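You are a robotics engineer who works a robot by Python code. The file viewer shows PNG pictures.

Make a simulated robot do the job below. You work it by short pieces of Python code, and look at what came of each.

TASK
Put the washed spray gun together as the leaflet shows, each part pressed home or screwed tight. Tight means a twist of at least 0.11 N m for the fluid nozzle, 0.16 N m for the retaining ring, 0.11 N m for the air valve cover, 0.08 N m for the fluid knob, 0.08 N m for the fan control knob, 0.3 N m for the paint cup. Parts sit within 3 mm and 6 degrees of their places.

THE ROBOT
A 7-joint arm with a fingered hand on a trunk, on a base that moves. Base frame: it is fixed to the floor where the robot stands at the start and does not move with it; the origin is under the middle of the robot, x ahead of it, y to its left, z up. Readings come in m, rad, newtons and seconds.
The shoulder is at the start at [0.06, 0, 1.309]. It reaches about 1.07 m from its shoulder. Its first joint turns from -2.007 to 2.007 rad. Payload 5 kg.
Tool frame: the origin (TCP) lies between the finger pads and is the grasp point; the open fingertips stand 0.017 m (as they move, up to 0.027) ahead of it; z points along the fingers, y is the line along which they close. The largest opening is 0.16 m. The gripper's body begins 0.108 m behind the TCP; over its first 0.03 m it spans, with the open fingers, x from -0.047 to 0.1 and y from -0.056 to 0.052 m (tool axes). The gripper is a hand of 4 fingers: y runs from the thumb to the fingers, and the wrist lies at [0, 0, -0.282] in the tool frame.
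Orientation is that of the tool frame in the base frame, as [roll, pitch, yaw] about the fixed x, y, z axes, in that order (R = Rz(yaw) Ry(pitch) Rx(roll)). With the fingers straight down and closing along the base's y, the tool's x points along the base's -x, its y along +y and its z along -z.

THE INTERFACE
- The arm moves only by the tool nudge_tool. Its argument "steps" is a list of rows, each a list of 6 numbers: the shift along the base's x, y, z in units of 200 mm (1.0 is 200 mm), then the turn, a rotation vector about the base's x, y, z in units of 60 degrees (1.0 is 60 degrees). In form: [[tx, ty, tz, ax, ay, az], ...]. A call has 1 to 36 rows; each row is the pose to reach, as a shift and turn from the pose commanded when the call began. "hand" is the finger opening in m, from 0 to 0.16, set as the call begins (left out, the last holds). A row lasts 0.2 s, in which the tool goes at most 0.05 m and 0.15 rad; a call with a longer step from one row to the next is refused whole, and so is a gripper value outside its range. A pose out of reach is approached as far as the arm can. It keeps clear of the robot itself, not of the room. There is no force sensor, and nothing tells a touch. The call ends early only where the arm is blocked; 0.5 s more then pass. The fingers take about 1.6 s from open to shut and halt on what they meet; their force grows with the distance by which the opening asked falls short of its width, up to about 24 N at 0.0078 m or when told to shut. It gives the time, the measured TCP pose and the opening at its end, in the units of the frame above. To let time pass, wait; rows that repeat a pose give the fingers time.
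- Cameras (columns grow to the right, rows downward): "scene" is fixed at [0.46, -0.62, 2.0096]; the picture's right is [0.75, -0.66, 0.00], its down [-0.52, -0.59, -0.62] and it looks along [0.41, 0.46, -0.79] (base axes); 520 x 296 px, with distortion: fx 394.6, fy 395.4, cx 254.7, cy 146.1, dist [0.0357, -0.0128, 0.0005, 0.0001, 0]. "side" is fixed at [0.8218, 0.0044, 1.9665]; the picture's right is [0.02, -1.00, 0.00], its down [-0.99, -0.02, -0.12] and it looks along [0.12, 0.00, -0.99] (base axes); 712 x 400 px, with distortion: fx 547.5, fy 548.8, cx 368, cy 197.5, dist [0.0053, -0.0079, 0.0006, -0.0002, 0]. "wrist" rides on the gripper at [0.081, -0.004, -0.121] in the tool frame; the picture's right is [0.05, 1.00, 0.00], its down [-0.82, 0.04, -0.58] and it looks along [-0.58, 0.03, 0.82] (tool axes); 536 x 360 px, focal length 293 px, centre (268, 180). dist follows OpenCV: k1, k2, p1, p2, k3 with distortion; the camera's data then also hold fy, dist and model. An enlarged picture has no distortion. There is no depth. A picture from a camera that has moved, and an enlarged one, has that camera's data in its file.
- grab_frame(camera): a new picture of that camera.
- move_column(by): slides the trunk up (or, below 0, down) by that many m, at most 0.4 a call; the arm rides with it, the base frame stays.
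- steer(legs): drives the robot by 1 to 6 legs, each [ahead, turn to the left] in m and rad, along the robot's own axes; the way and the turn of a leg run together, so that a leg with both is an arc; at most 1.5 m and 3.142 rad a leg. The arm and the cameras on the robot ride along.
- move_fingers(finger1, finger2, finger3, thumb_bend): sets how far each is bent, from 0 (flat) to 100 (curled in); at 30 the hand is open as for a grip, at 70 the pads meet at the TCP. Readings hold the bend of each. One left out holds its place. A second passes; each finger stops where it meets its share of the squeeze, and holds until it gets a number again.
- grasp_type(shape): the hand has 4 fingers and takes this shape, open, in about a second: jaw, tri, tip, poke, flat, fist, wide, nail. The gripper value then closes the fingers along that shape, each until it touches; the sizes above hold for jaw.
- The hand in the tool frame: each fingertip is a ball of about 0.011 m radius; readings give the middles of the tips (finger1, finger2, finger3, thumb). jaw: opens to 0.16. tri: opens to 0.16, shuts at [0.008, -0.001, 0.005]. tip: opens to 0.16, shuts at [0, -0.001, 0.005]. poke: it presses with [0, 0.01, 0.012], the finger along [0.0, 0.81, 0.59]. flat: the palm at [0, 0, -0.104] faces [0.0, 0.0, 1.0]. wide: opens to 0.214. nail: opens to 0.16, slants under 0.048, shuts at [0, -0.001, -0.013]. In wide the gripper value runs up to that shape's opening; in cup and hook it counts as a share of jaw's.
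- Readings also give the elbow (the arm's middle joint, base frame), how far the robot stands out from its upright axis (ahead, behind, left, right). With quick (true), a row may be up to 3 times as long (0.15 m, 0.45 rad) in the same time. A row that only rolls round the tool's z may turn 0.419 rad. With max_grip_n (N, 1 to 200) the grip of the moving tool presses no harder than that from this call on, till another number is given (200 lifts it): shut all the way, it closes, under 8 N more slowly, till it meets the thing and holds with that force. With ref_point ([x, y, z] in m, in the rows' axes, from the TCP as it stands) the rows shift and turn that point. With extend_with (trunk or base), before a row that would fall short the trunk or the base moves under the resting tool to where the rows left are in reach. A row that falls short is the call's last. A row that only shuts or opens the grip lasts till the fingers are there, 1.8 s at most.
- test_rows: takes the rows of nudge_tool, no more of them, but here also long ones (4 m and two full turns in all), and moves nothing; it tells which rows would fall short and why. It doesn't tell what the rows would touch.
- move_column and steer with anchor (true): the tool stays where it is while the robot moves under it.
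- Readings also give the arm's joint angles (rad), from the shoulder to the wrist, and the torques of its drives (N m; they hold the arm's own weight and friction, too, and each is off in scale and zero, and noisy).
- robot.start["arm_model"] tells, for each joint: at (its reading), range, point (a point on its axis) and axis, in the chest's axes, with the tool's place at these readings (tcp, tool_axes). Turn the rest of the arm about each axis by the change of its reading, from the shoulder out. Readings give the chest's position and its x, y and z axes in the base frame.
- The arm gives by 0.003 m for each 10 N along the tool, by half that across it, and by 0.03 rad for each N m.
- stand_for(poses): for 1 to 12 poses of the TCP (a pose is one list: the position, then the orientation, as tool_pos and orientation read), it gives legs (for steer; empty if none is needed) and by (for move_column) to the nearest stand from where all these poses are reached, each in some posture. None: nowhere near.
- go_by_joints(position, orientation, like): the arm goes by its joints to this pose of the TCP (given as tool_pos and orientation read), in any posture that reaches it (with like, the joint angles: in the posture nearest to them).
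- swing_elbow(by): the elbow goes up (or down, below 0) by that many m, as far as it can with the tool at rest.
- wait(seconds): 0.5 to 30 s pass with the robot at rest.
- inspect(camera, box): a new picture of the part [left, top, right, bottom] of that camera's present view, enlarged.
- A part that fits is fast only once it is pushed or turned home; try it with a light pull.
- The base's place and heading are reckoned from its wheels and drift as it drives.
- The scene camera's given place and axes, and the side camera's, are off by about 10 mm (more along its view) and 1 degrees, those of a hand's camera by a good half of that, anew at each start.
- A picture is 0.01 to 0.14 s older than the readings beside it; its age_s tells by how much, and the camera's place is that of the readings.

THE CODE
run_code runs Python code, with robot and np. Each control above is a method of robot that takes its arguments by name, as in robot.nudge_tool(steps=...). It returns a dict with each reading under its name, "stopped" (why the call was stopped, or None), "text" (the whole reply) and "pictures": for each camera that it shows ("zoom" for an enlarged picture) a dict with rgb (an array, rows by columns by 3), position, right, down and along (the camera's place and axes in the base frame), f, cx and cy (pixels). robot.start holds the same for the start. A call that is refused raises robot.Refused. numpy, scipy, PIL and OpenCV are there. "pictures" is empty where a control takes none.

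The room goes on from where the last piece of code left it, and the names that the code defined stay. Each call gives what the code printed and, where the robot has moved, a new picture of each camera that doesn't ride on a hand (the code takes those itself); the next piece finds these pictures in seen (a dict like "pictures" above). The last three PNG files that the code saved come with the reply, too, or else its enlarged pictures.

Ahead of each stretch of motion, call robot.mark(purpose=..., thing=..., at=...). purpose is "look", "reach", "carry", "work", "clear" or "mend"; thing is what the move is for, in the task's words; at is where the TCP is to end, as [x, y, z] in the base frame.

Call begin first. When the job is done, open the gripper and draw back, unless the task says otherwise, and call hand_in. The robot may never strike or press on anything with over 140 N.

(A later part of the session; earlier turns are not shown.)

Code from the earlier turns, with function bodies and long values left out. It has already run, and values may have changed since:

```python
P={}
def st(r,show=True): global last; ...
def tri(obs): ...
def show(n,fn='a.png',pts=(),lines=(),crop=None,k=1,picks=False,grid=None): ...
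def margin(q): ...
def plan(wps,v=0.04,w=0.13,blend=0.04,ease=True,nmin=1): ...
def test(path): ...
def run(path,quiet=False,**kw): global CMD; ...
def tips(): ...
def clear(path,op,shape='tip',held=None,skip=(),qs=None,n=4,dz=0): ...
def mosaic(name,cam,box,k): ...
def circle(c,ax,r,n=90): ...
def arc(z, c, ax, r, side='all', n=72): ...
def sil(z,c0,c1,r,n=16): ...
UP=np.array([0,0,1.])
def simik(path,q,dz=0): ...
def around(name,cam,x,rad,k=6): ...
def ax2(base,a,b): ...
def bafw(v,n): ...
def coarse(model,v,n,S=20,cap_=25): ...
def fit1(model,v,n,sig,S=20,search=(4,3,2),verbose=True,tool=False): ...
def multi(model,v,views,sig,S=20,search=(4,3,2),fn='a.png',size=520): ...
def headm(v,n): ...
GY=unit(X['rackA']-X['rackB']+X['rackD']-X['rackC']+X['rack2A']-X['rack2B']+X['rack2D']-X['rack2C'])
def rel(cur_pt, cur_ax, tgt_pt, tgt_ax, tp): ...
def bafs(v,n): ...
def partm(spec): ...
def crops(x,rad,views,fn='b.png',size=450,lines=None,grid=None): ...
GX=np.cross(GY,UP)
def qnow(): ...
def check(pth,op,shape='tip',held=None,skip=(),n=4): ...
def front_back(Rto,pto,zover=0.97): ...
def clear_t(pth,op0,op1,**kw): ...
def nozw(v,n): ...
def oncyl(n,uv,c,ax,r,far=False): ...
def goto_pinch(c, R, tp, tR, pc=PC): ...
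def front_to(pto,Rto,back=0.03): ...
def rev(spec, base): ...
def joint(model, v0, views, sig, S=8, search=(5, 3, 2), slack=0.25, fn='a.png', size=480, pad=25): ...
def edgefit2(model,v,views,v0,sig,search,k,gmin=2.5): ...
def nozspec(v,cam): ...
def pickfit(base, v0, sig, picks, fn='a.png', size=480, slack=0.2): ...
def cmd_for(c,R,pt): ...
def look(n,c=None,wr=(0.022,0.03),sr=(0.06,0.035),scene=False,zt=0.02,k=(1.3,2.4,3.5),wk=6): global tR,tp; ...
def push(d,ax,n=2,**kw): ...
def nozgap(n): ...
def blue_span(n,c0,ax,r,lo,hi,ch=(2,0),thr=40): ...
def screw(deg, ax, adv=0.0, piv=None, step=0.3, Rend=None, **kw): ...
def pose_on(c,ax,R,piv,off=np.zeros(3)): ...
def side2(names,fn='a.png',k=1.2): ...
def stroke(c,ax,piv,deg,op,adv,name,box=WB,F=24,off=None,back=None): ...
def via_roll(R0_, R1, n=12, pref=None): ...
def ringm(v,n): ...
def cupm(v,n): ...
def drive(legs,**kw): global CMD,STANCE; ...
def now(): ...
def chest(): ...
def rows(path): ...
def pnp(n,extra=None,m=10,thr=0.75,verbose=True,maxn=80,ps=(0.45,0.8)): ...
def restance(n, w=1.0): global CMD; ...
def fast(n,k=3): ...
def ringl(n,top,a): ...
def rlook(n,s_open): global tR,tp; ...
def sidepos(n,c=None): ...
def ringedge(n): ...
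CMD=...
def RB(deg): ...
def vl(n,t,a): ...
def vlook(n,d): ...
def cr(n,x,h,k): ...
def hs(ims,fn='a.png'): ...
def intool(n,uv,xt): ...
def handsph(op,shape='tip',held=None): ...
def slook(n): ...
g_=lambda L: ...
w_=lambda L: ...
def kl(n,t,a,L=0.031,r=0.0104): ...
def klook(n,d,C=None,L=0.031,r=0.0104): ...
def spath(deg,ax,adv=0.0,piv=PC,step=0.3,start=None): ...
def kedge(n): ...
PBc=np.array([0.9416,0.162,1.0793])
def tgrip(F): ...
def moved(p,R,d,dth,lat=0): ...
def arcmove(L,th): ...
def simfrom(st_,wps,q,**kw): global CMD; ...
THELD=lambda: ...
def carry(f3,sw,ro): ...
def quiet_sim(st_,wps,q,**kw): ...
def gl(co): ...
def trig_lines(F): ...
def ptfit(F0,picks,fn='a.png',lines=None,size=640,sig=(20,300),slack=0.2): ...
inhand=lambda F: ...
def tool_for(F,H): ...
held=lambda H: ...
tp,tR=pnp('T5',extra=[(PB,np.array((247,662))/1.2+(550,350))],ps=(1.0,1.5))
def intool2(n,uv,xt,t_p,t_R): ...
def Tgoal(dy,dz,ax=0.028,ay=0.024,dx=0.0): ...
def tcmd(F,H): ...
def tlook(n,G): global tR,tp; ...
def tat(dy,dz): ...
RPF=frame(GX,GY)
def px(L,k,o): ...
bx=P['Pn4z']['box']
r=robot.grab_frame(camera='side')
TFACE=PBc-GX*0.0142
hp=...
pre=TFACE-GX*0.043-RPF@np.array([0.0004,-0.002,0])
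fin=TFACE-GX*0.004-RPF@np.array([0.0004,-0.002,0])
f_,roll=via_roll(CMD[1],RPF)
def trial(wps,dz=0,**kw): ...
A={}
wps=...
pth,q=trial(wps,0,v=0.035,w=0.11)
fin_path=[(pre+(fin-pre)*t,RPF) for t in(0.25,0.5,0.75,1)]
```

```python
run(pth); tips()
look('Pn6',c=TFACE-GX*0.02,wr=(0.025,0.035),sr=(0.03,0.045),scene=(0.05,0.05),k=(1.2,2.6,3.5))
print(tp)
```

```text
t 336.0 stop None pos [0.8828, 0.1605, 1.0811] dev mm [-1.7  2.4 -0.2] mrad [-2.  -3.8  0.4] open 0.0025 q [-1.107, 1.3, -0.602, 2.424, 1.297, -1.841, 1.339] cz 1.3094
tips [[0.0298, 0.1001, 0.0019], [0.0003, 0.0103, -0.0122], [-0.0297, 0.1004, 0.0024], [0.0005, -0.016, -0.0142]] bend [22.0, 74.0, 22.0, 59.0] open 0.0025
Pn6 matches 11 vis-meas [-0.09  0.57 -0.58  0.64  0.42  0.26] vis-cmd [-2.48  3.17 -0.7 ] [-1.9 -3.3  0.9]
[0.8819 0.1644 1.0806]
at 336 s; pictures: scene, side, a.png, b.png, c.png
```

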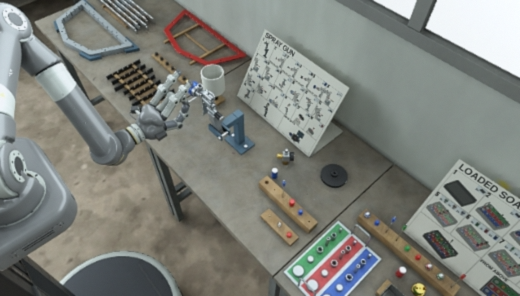

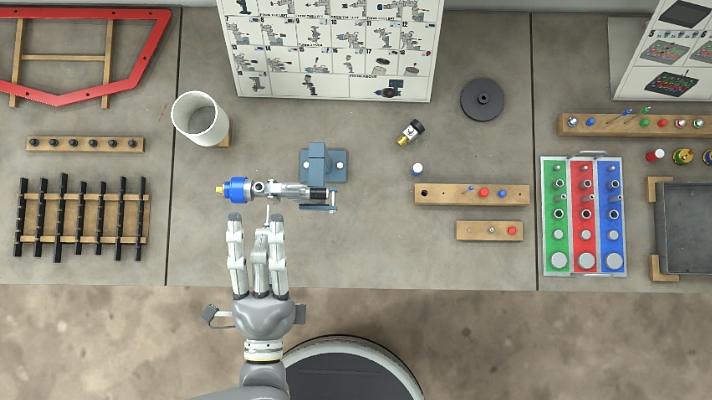

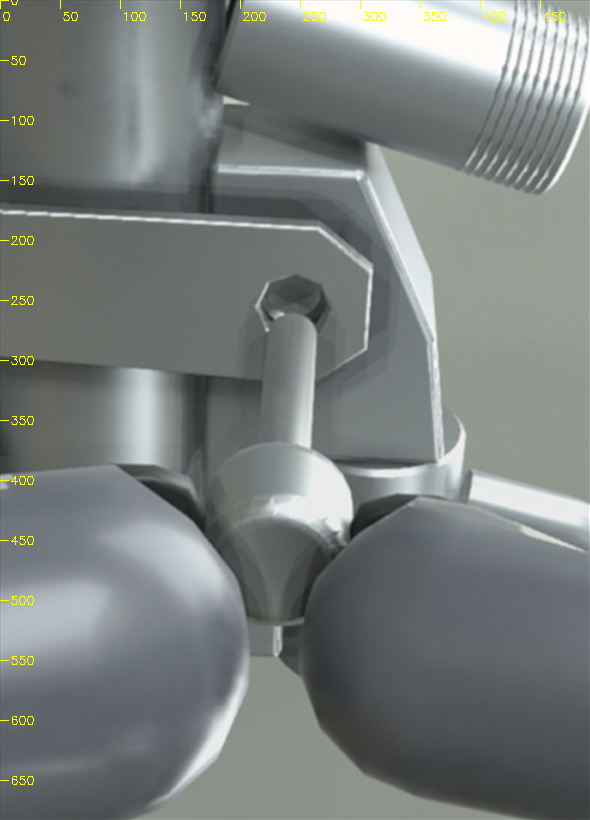

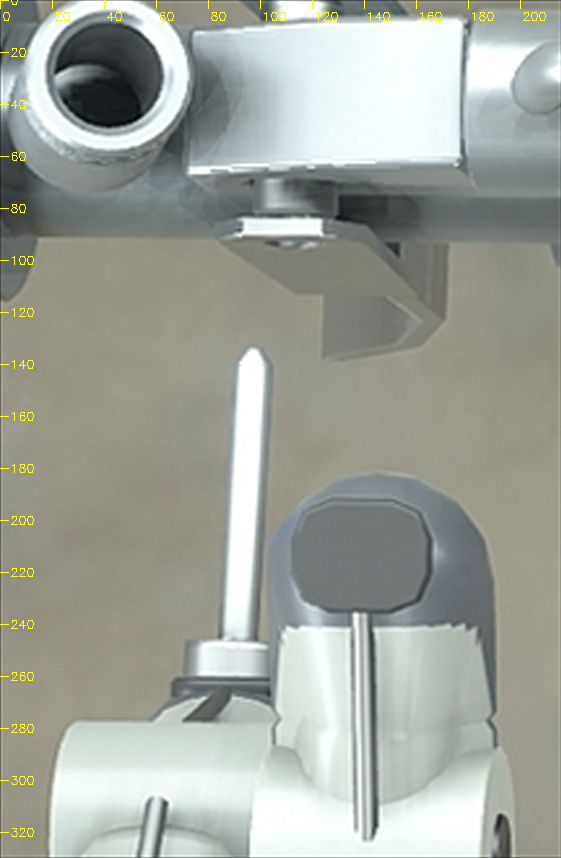

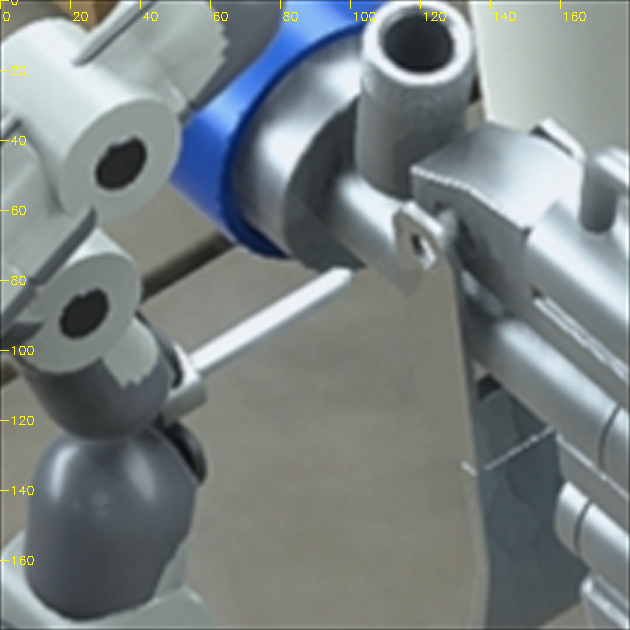

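```python
hs([show('Pn6z',None,crop=(160,210,320,530),k=2.8,grid=20),show('Pn6s',None,crop=(60,60,150,280),k=4,grid=20),show('Pn6c',None,crop=(35,50,135,130),k=8,grid=10)],'a.png')
```

```text
at 336 s; pictures: a.png
```

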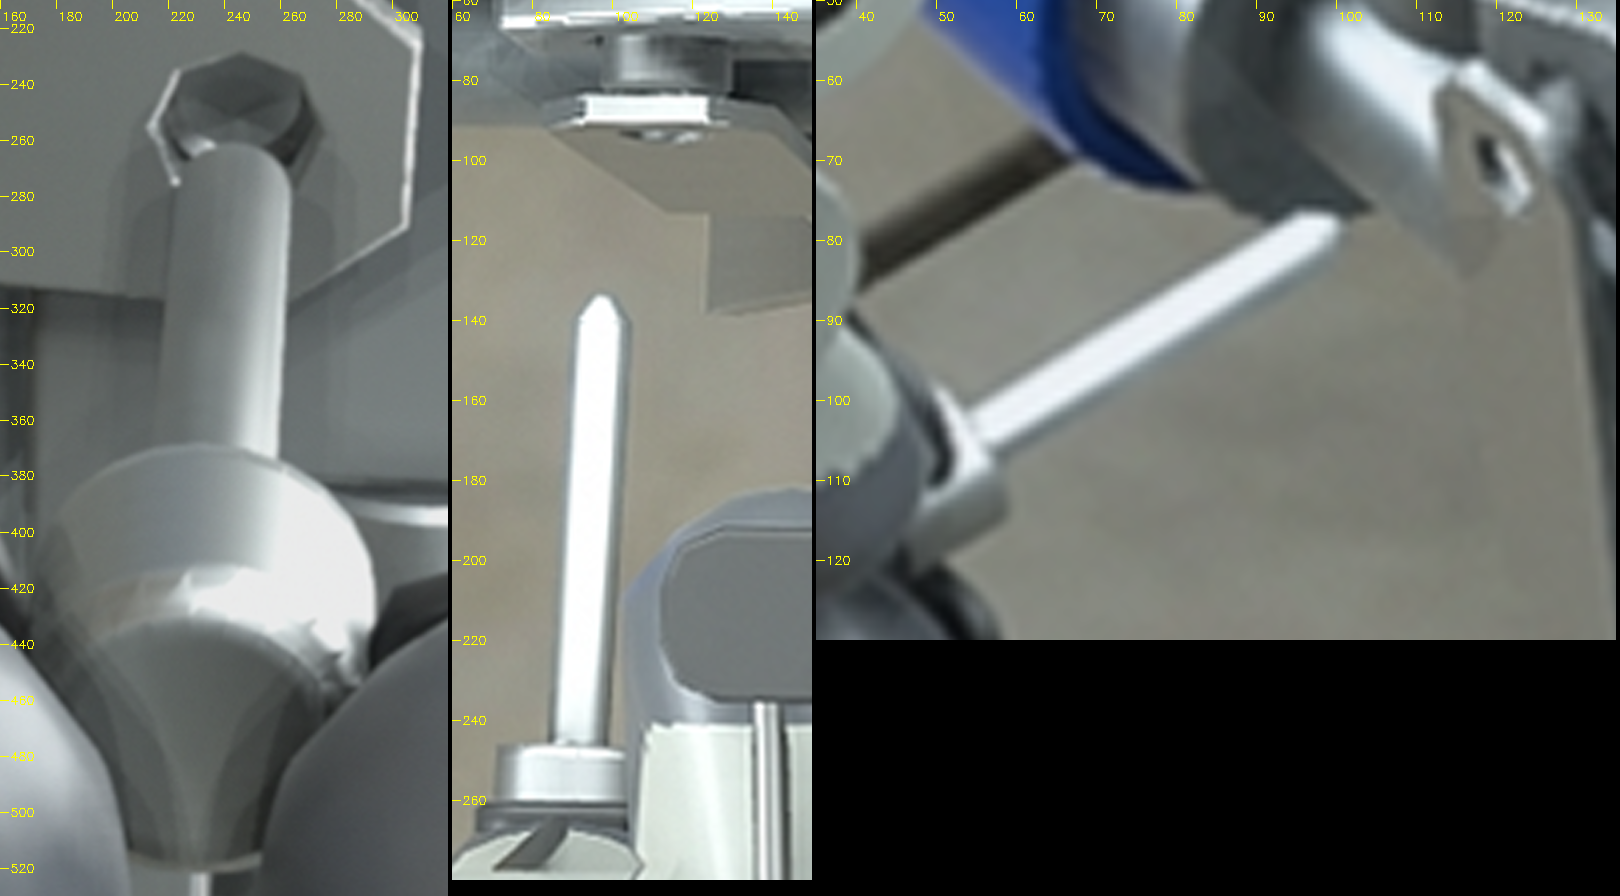

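```python
W_=lambda L:px(L,2.8,(160,210)); S_=lambda L:px([(u-452,v) for u,v in L],4,(60,60)); C_=lambda L:px([(u-816,v) for u,v in L],8,(35,50))
# origin = pin tip ; s = distance back from the tip
picks={'Pn6z':(1,[(lambda v:('s',3,25,v[5]),W_([(173,210),(166,300),(160,420),(290,200),(285,300),(279,440)])),
                 (lambda v:('a',v[6],5.45,'near'),W_([(205,444),(120,462),(290,466),(352,525),(65,510)])),
                 (lambda v:('a',v[7],v[5],'near'),W_([(238,142),(200,152),(275,157)]))]),
 'Pn6s':(1,[(lambda v:('s',3,25,v[5]),S_([(572,335),(630,335),(562,530),(620,530),(552,730),(609,730)])),
            (('p',0),S_([(603,294)])),
            (lambda v:('a',v[6],5.45,'near'),S_([(520,744),(600,746)]))]),
 'Pn6c':(1,[(lambda v:('s',3,25,v[5]),C_([(1290,218),(1325,258),(1130,310),(1160,360),(985,402),(1015,450)])),
            (('p',0),C_([(1340,219)]))])}
v=pickfit(GX,np.r_[(tp+tR@[0.0004,-0.002,0.036])*1000,0,0,2.2,32,2],np.array([5,5,5,100,100,1,3,2]),picks)
ptip=v[:3]/1000; pax=ax2(GX,v[3],v[4]); print('axis',pax,'tip in tool',tR.T@(ptip-tp)*1000,tR.T@pax)
print('hole',tri([('Pn6z',W_([(236,127)])[0]),('Pn6s',S_([(660,135)])[0]),('Pn6c',C_([(1503,175)])[0])]),TFACE)
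```

```text
fit [ 916.17  165.6  1078.9   -18.79   11.58    2.06   31.13    2.21] sd [0.24 0.18 0.09 5.52 2.39 0.03 0.22 0.42] slack [-0.   -0.01  0.08  0.11  0.07 -0.12] 
 res [ 1.1  0.7 -1.  -0.2 -0.1 -0.4 -0.5 -0.5 -0.   1.1  0.7  0.1  0.2 -0.4 -0.5  0.4 -0.5  0.4 -0.6  0.5 -0.   0.2  0.1  0.1 -0.5  0.8 -0.1  0.4 -0.6  0.1  0.3
 -0.3]
axis [ 0.9999 -0.0121  0.0116] tip in tool [ 0.9584 -1.8179 34.2481] [-0.0197  0.0083  0.9998]
hole (array([0.927 , 0.1619, 1.0789]), array([0.03, 0.2 , 0.24])) [0.9274 0.1619 1.0793]
at 336 s; pictures: a.png
```

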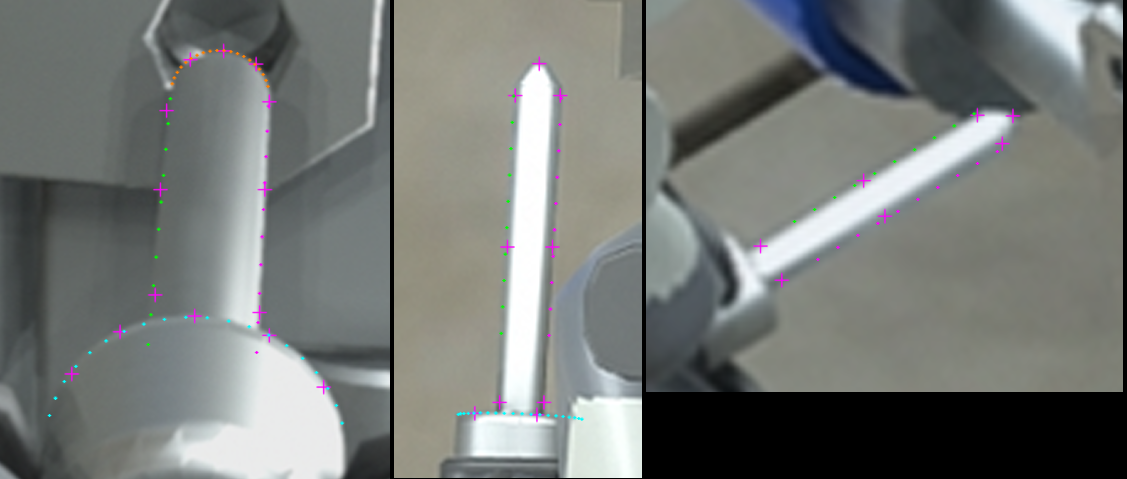

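```python
HOLE=np.array([0.9271,0.1619,1.0790])
tipT=tR.T@(ptip-tp); axT=tR.T@pax
c_,R_=rel(ptip,pax,HOLE-GX*0.002,GX,tp)
run(plan([(c_-GX*0.003,R_),(c_,R_)],v=0.006,blend=0.002))
def pinlook(n):
    look(n,c=HOLE-GX*0.012,wr=(0.015,0.028),sr=(0.015,0.035),scene=(0.035,0.03),k=(1.2,2.6,3.5))
    t_=tp+tR@tipT; a_=tR@axT; print('tip-hole (GX,GY,Z) mm',np.array([GX,GY,UP])@(t_-HOLE)*1000,'axis',(np.array([GX,GY,UP])@a_*1000).round(1))
    ims=[]
    for m,k in((n+'z',1.5),(n+'s',3.5),(n+'c',5)):
        ims.append(show(m,None,k=k,lines=sil(m,t_-a_*0.0025,t_-a_*0.031,0.00206,n=26)+[circle(HOLE,GX,0.003,40),arc(m,t_-a_*0.0311,a_,0.00545,'near')]))
    hs(ims,'a.png')
    import os
    for f in('b.png','c.png','z.png'):
        if os.path.exists(f): os.remove(f)
pinlook('Pn7')
```

```text
t 337.0 stop None pos [0.8921, 0.1561, 1.0807] dev mm [-1.4  2.4 -1.1] mrad [-3.  -4.4 -1.4] open 0.0025 q [-1.084, 1.302, -0.63, 2.417, 1.241, -1.845, 1.353] cz 1.3094
Pn7 matches 8 vis-meas [-0.41  0.72 -0.24  0.31  0.79  0.87] vis-cmd [-2.22  2.7  -1.15] [-3.3 -2.9 -0.3]
tip-hole (GX,GY,Z) mm [-1.7378 -0.5155 -0.4722] axis [1000.    -1.2   -0.5]
at 337 s; pictures: scene, side, a.png
```

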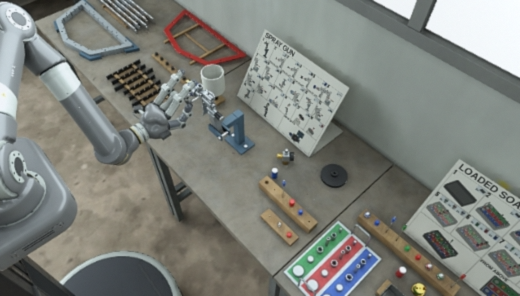

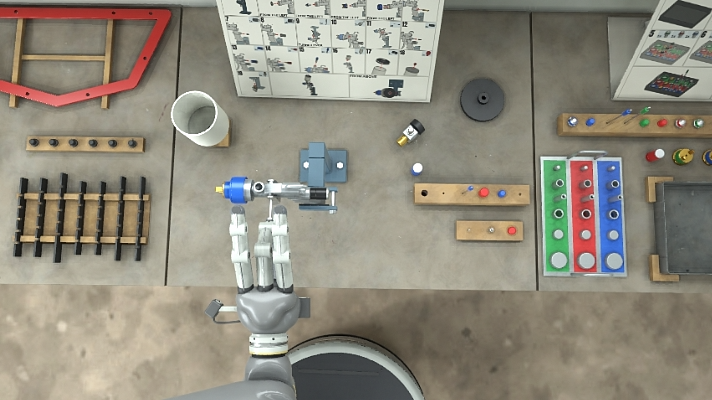

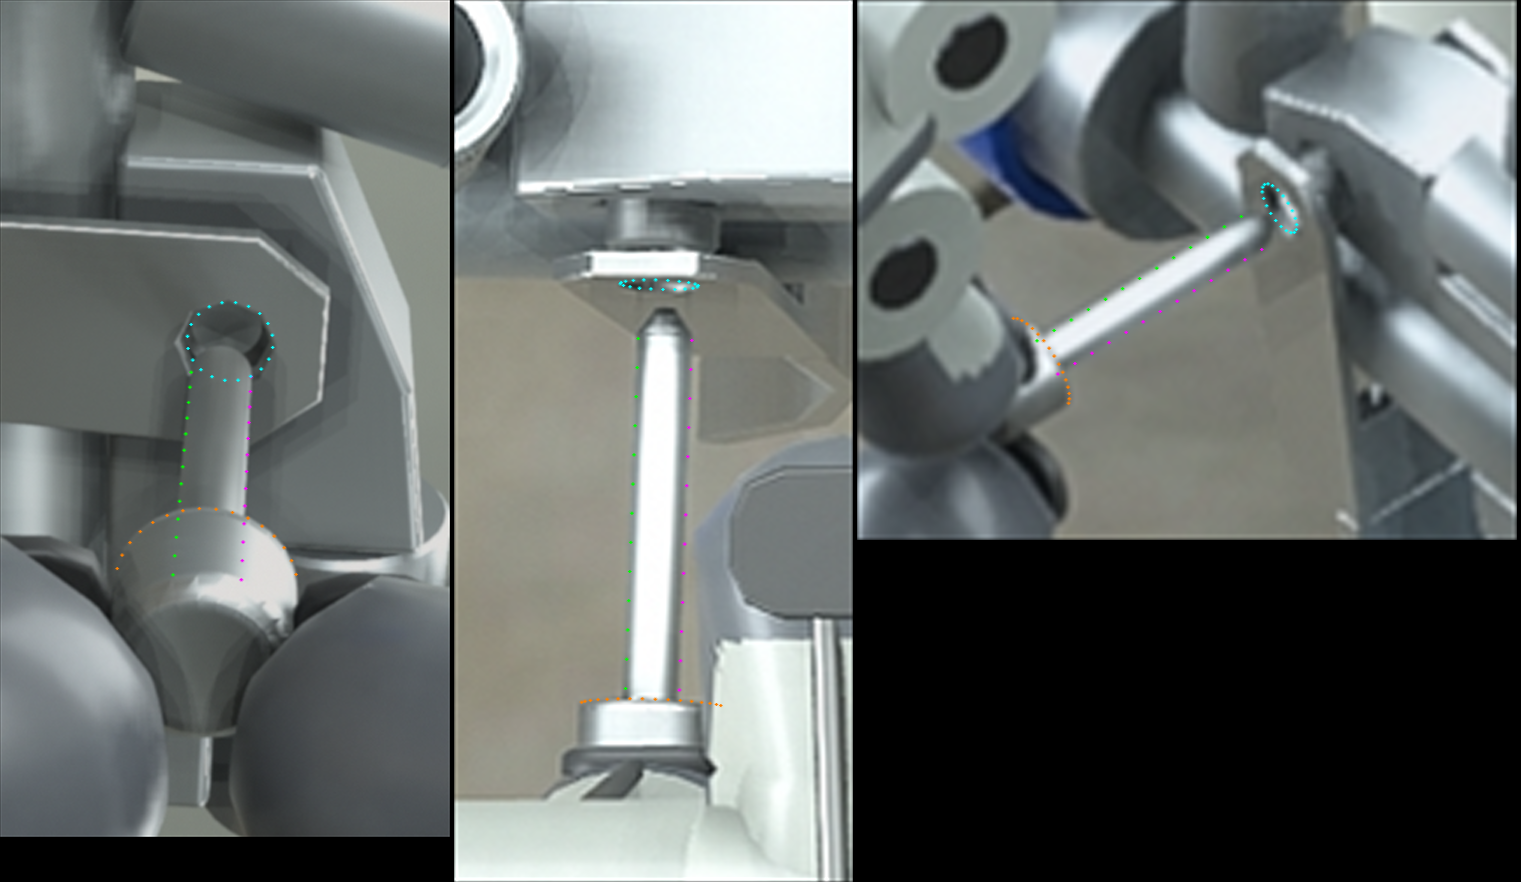

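```python
robot.mark(purpose='work',thing='trigger pin',at=[0.925,0.162,1.081])
p0=CMD[0]+GY*0.0004+UP*0.0002
run([(p0+GX*d*1e-3,CMD[1]) for d in (1.5,4,7,10,13,16,18)])
pinlook('Pn8'); tips()
```

```text
t 338.9 stop None pos [0.9083, 0.1569, 1.0803] dev mm [-3.2  2.7 -1.7] mrad [-3.  -4.4 -1.4] open 0.003 q [-1.059, 1.295, -0.649, 2.379, 1.192, -1.812, 1.319] cz 1.3094
Pn8 matches 7 vis-meas [-0.03  0.26  0.51 -0.14 -0.25  0.36] vis-cmd [-2.98  2.49 -1.22] [-4.4 -3.3 -0.7]
tip-hole (GX,GY,Z) mm [15.4971 -0.3436 -0.3283] axis [1000.    -1.7    0. ]
tips [[0.0298, 0.1001, 0.0019], [0.0003, 0.0103, -0.0122], [-0.0297, 0.1004, 0.0024], [0.0005, -0.016, -0.0142]] bend [22.0, 74.0, 22.0, 59.0] open 0.003
at 339 s; pictures: scene, side, a.png
```

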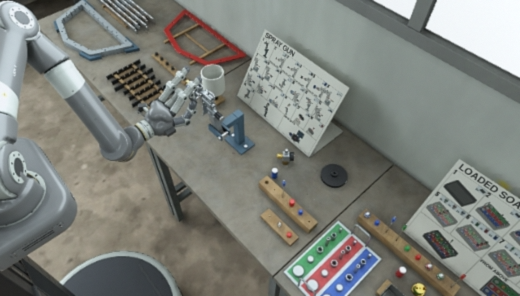

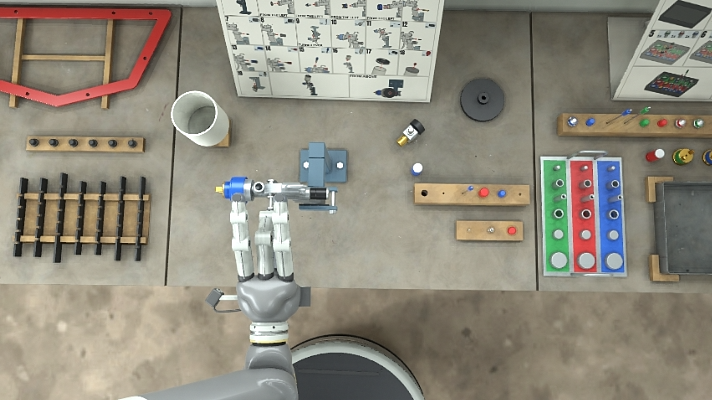

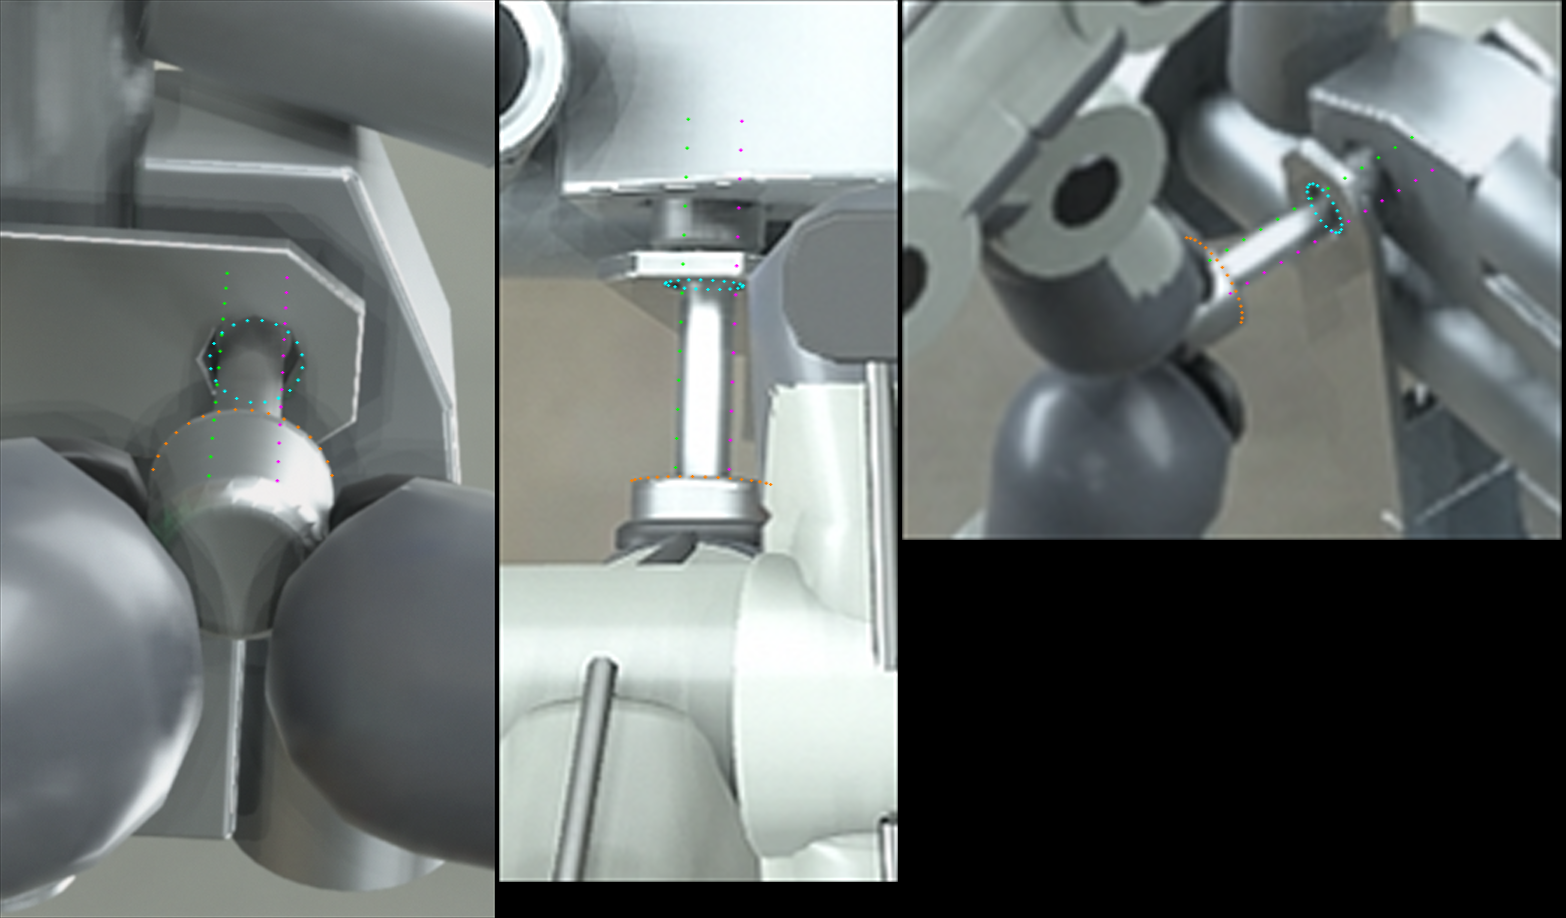

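```python
p0=CMD[0]+GY*0.0002
run([(p0+GX*d*1e-3,CMD[1]) for d in (3,6,9,12,14,15.5,16.5)])
pinlook('Pn9'); tips(); print(last['joint torques'])
```

```text
t 340.7 stop None pos [0.9242, 0.1561, 1.0821] dev mm [-3.7  1.7  0.1] mrad [-3.  -2.4 -1.4] open 0.0041 q [-1.04, 1.29, -0.661, 2.344, 1.152, -1.782, 1.292] cz 1.3095
Pn9 matches 4 vis-meas [-0.13  0.62 -0.26  0.51  0.25  0.4 ] vis-cmd [-4.56  2.12 -1.09] [-3.  -2.  -0.5]
tip-hole (GX,GY,Z) mm [30.4103 -0.4888 -0.2405] axis [1000.    -1.5   -1.3]
tips [[0.0298, 0.1001, 0.0019], [0.0003, 0.0103, -0.0122], [-0.0297, 0.1004, 0.0024], [0.0006, -0.017, -0.0147]] bend [22.0, 75.0, 22.0, 59.0] open 0.0041
[1.67, -21.86, -12.58, 0.81, 1.25, -0.22, -0.11]
at 341 s; pictures: scene, side, a.png
```

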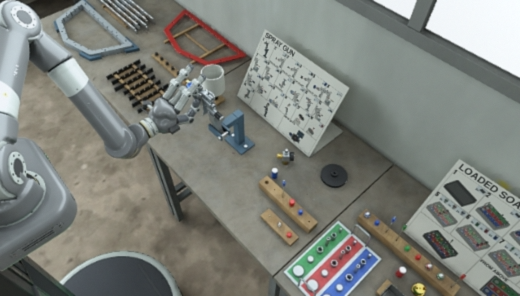

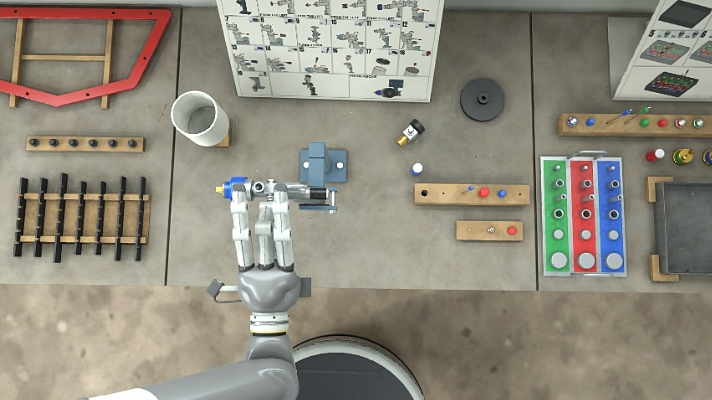

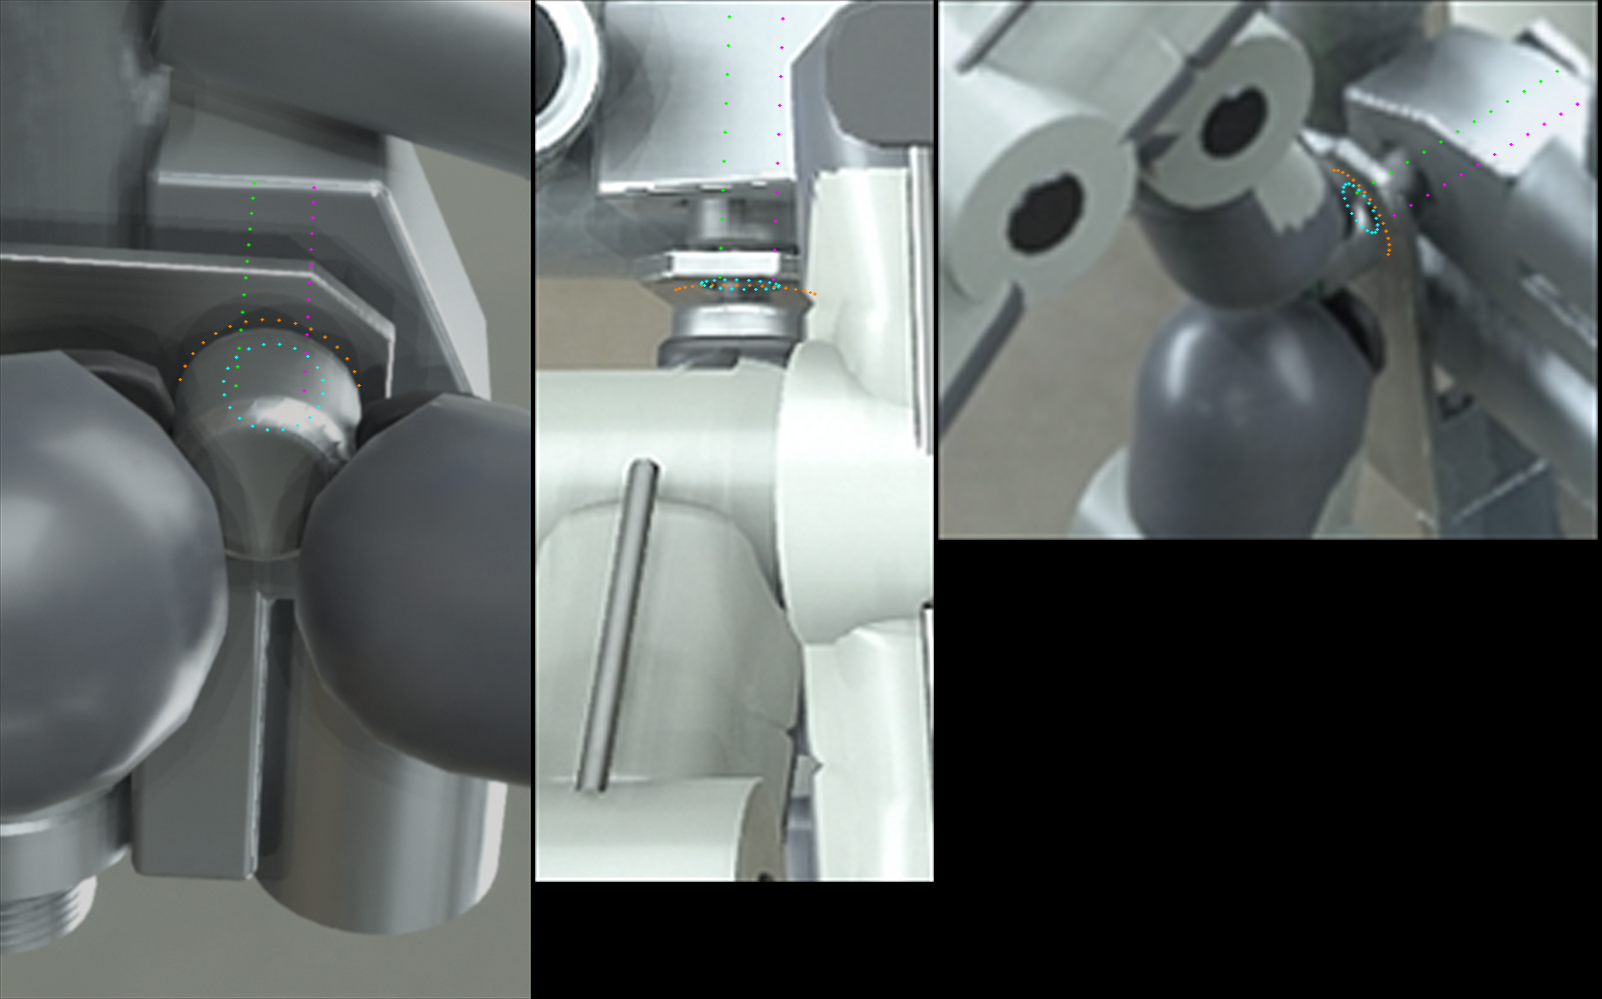

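```python
p0=CMD[0].copy()
run([(p0+GX*d*1e-3,CMD[1]) for d in (0.5,1.3,2.1,2.8)],hand=0.0,max_grip_n=12)
pinlook('Pn10'); tips(); print(last['joint torques'])
```

```text
t 341.6 stop None pos [0.9257, 0.1557, 1.08] dev mm [-5.   1.2 -2. ] mrad [-3.  -2.4 -1.4] open 0.0034 q [-1.037, 1.29, -0.663, 2.339, 1.147, -1.777, 1.286] cz 1.3095
Pn10 matches 5 vis-meas [-0.14  0.49  0.09  0.14  0.18  0.42] vis-cmd [-4.8   2.27 -1.61] [-4.4 -2.  -0.2]
tip-hole (GX,GY,Z) mm [32.9728 -0.3283 -0.7631] axis [1000.    -1.1   -1.3]
tips [[0.0298, 0.0947, 0.0032], [0.0003, 0.0103, -0.0122], [-0.0295, 0.0948, 0.004], [0.0002, -0.0163, -0.0139]] bend [26.0, 74.0, 26.0, 59.0] open 0.0034
[1.75, -21.6, -13.34, -0.02, 1.33, -0.16, -0.16]
at 342 s; pictures: scene, side, a.png
```

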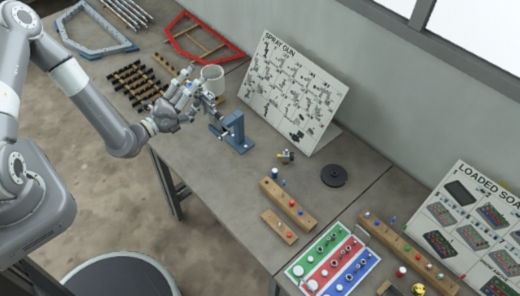

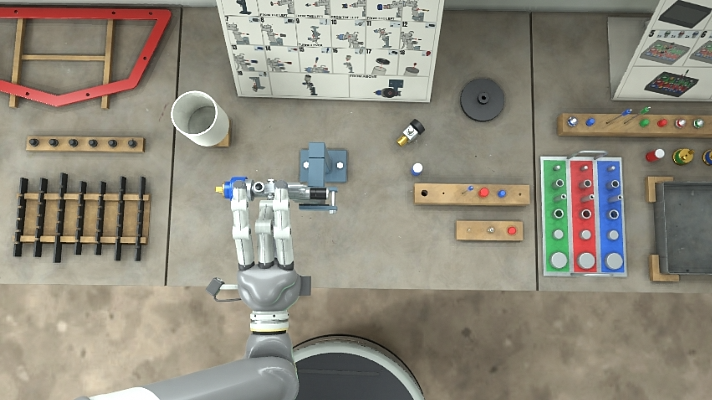

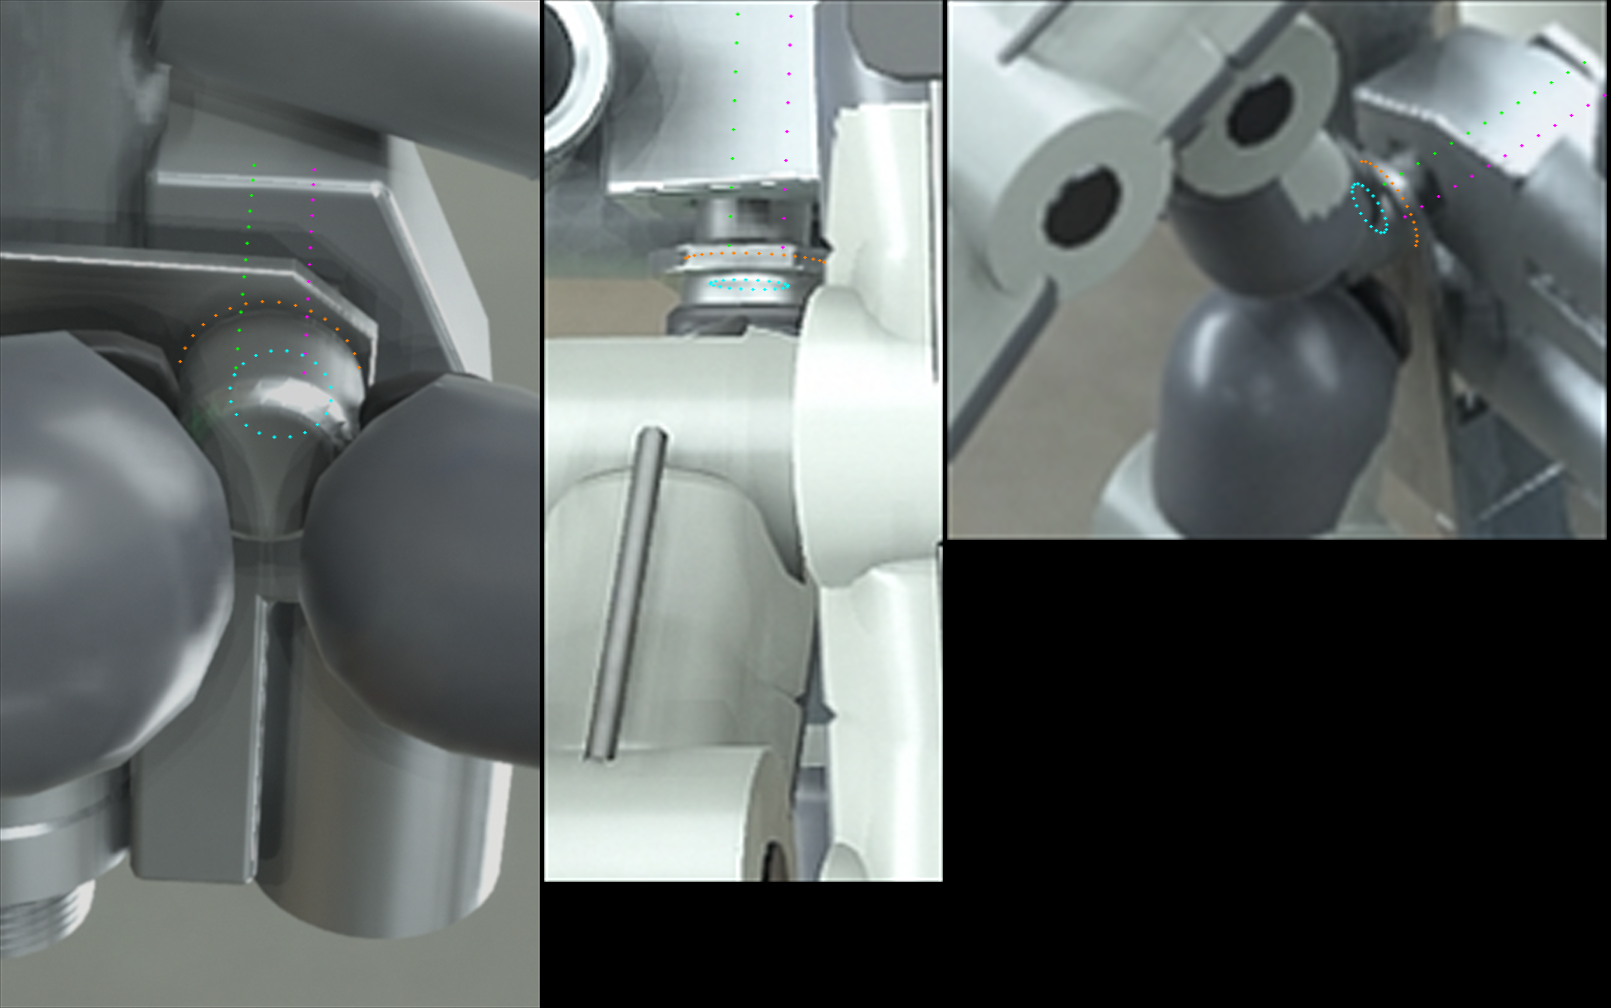

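```python
p0=CMD[0].copy()
run([(p0-GX*d*1e-3,CMD[1]) for d in (0.8,1.8,2.8)],hand=0.0,max_grip_n=2)
pinlook('Pn11'); tips(); print(last['joint torques'])
```

```text
t 342.7 stop None pos [0.9254, 0.1558, 1.0801] dev mm [-2.5  1.4 -1.9] mrad [-3.  -2.4 -1.4] open 0.0034 q [-1.038, 1.29, -0.663, 2.34, 1.15, -1.777, 1.286] cz 1.3094
Pn11 matches 5 vis-meas [-0.12  0.39  0.12  0.19  0.04  0.22] vis-cmd [-2.26  2.29 -1.52] [-4.2 -2.3 -0.8]
tip-hole (GX,GY,Z) mm [32.7125 -0.344  -0.6595] axis [1000.    -1.7   -1. ]
tips [[0.0296, 0.1059, -0.0013], [0.0003, 0.0103, -0.0122], [-0.0297, 0.105, -0.0004], [0.0002, -0.0163, -0.0139]] bend [18.0, 74.0, 18.0, 59.0] open 0.0034
[0.43, -21.25, -11.99, 1.3, 1.43, -0.68, -0.04]
at 343 s; pictures: scene, side, a.png
```

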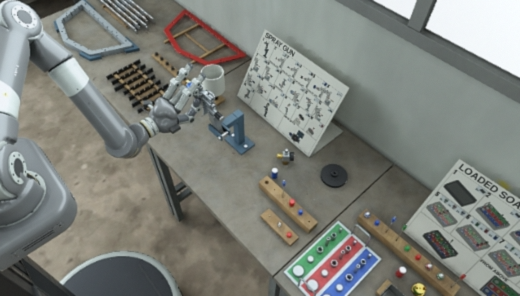

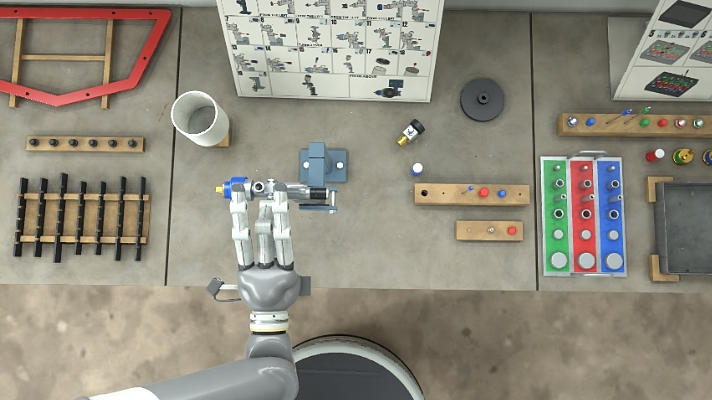

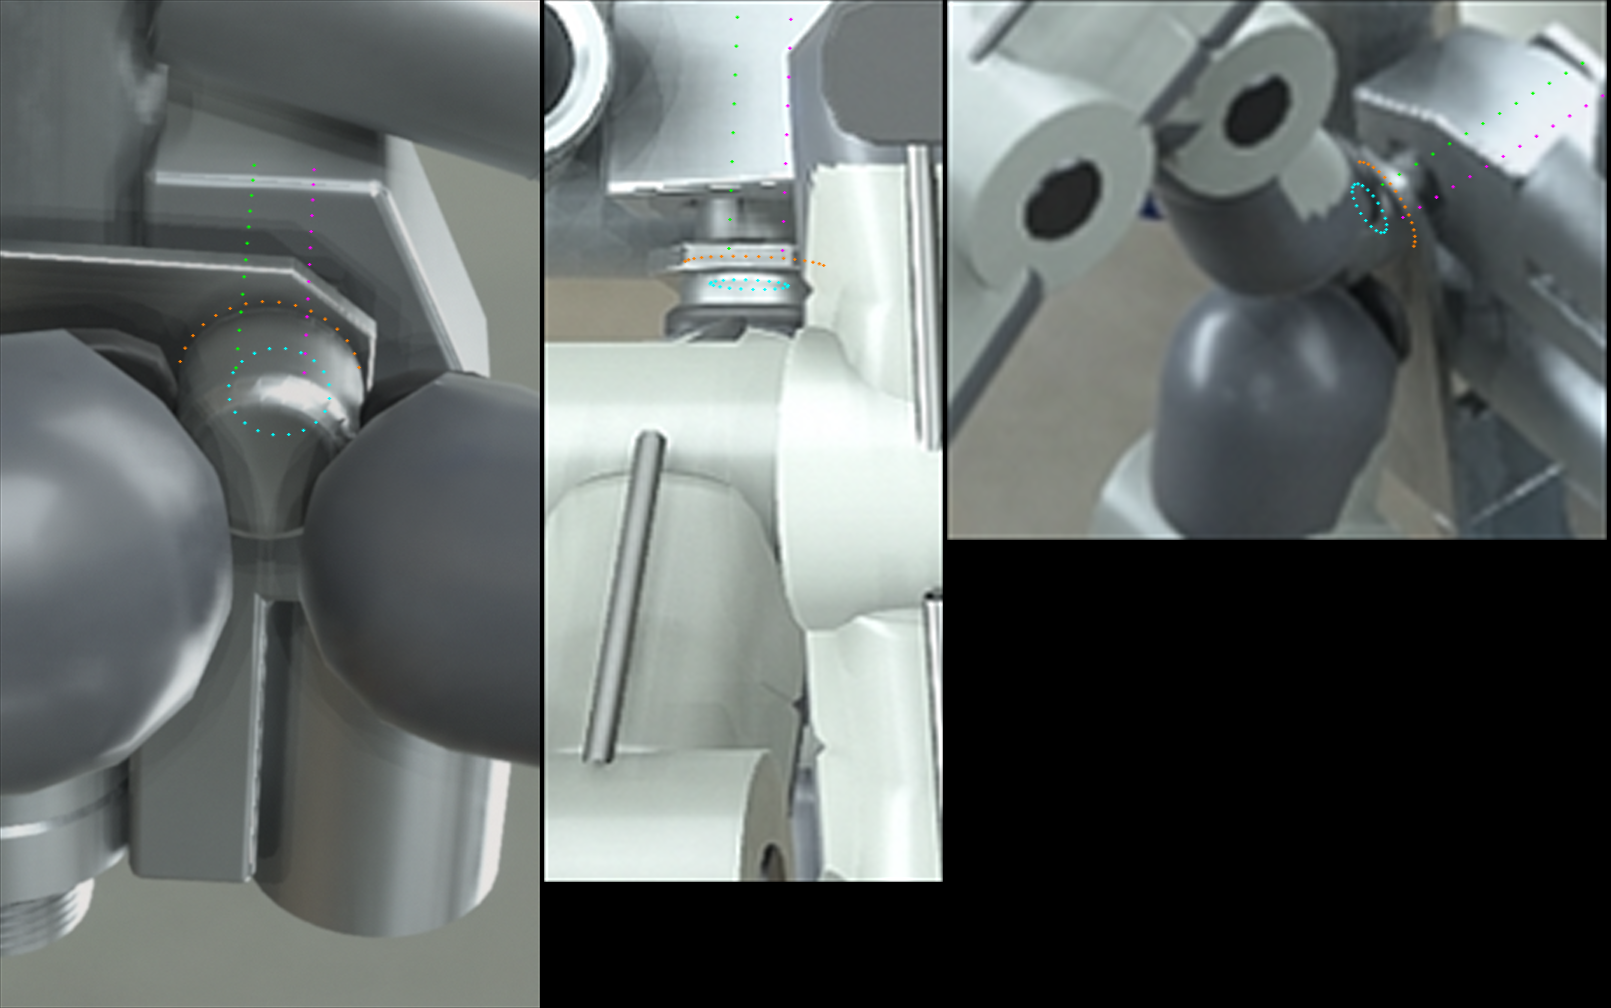

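```python
p0=CMD[0].copy()
run([(p0-GX*d*1e-3,CMD[1]) for d in (1.5,3,4.5)])
pinlook('Pn12'); tips(); print(last['joint torques'])
```

```text
t 343.8 stop None pos [0.9239, 0.1582, 1.0804] dev mm [ 0.4  3.8 -1.6] mrad [-3.  -4.4 -1.4] open 0.0028 q [-1.044, 1.29, -0.66, 2.347, 1.159, -1.784, 1.292] cz 1.3084
Pn12 matches 5 vis-meas [-0.47  0.1   0.11 -0.67  0.74  0.46] vis-cmd [-0.03  3.25 -1.55] [-4.2 -1.7 -0.7]
tip-hole (GX,GY,Z) mm [30.4508  0.6046 -0.7121] axis [1000.    -1.6   -1.6]
tips [[0.0296, 0.1164, -0.0075], [0.0003, 0.0112, -0.0119], [-0.0305, 0.1141, -0.0071], [0.0002, -0.0163, -0.0139]] bend [9.0, 74.0, 11.0, 59.0] open 0.0028
[0.39, -20.42, -10.56, 3.54, 1.18, -0.45, -0.11]
at 344 s; pictures: scene, side, a.png
```

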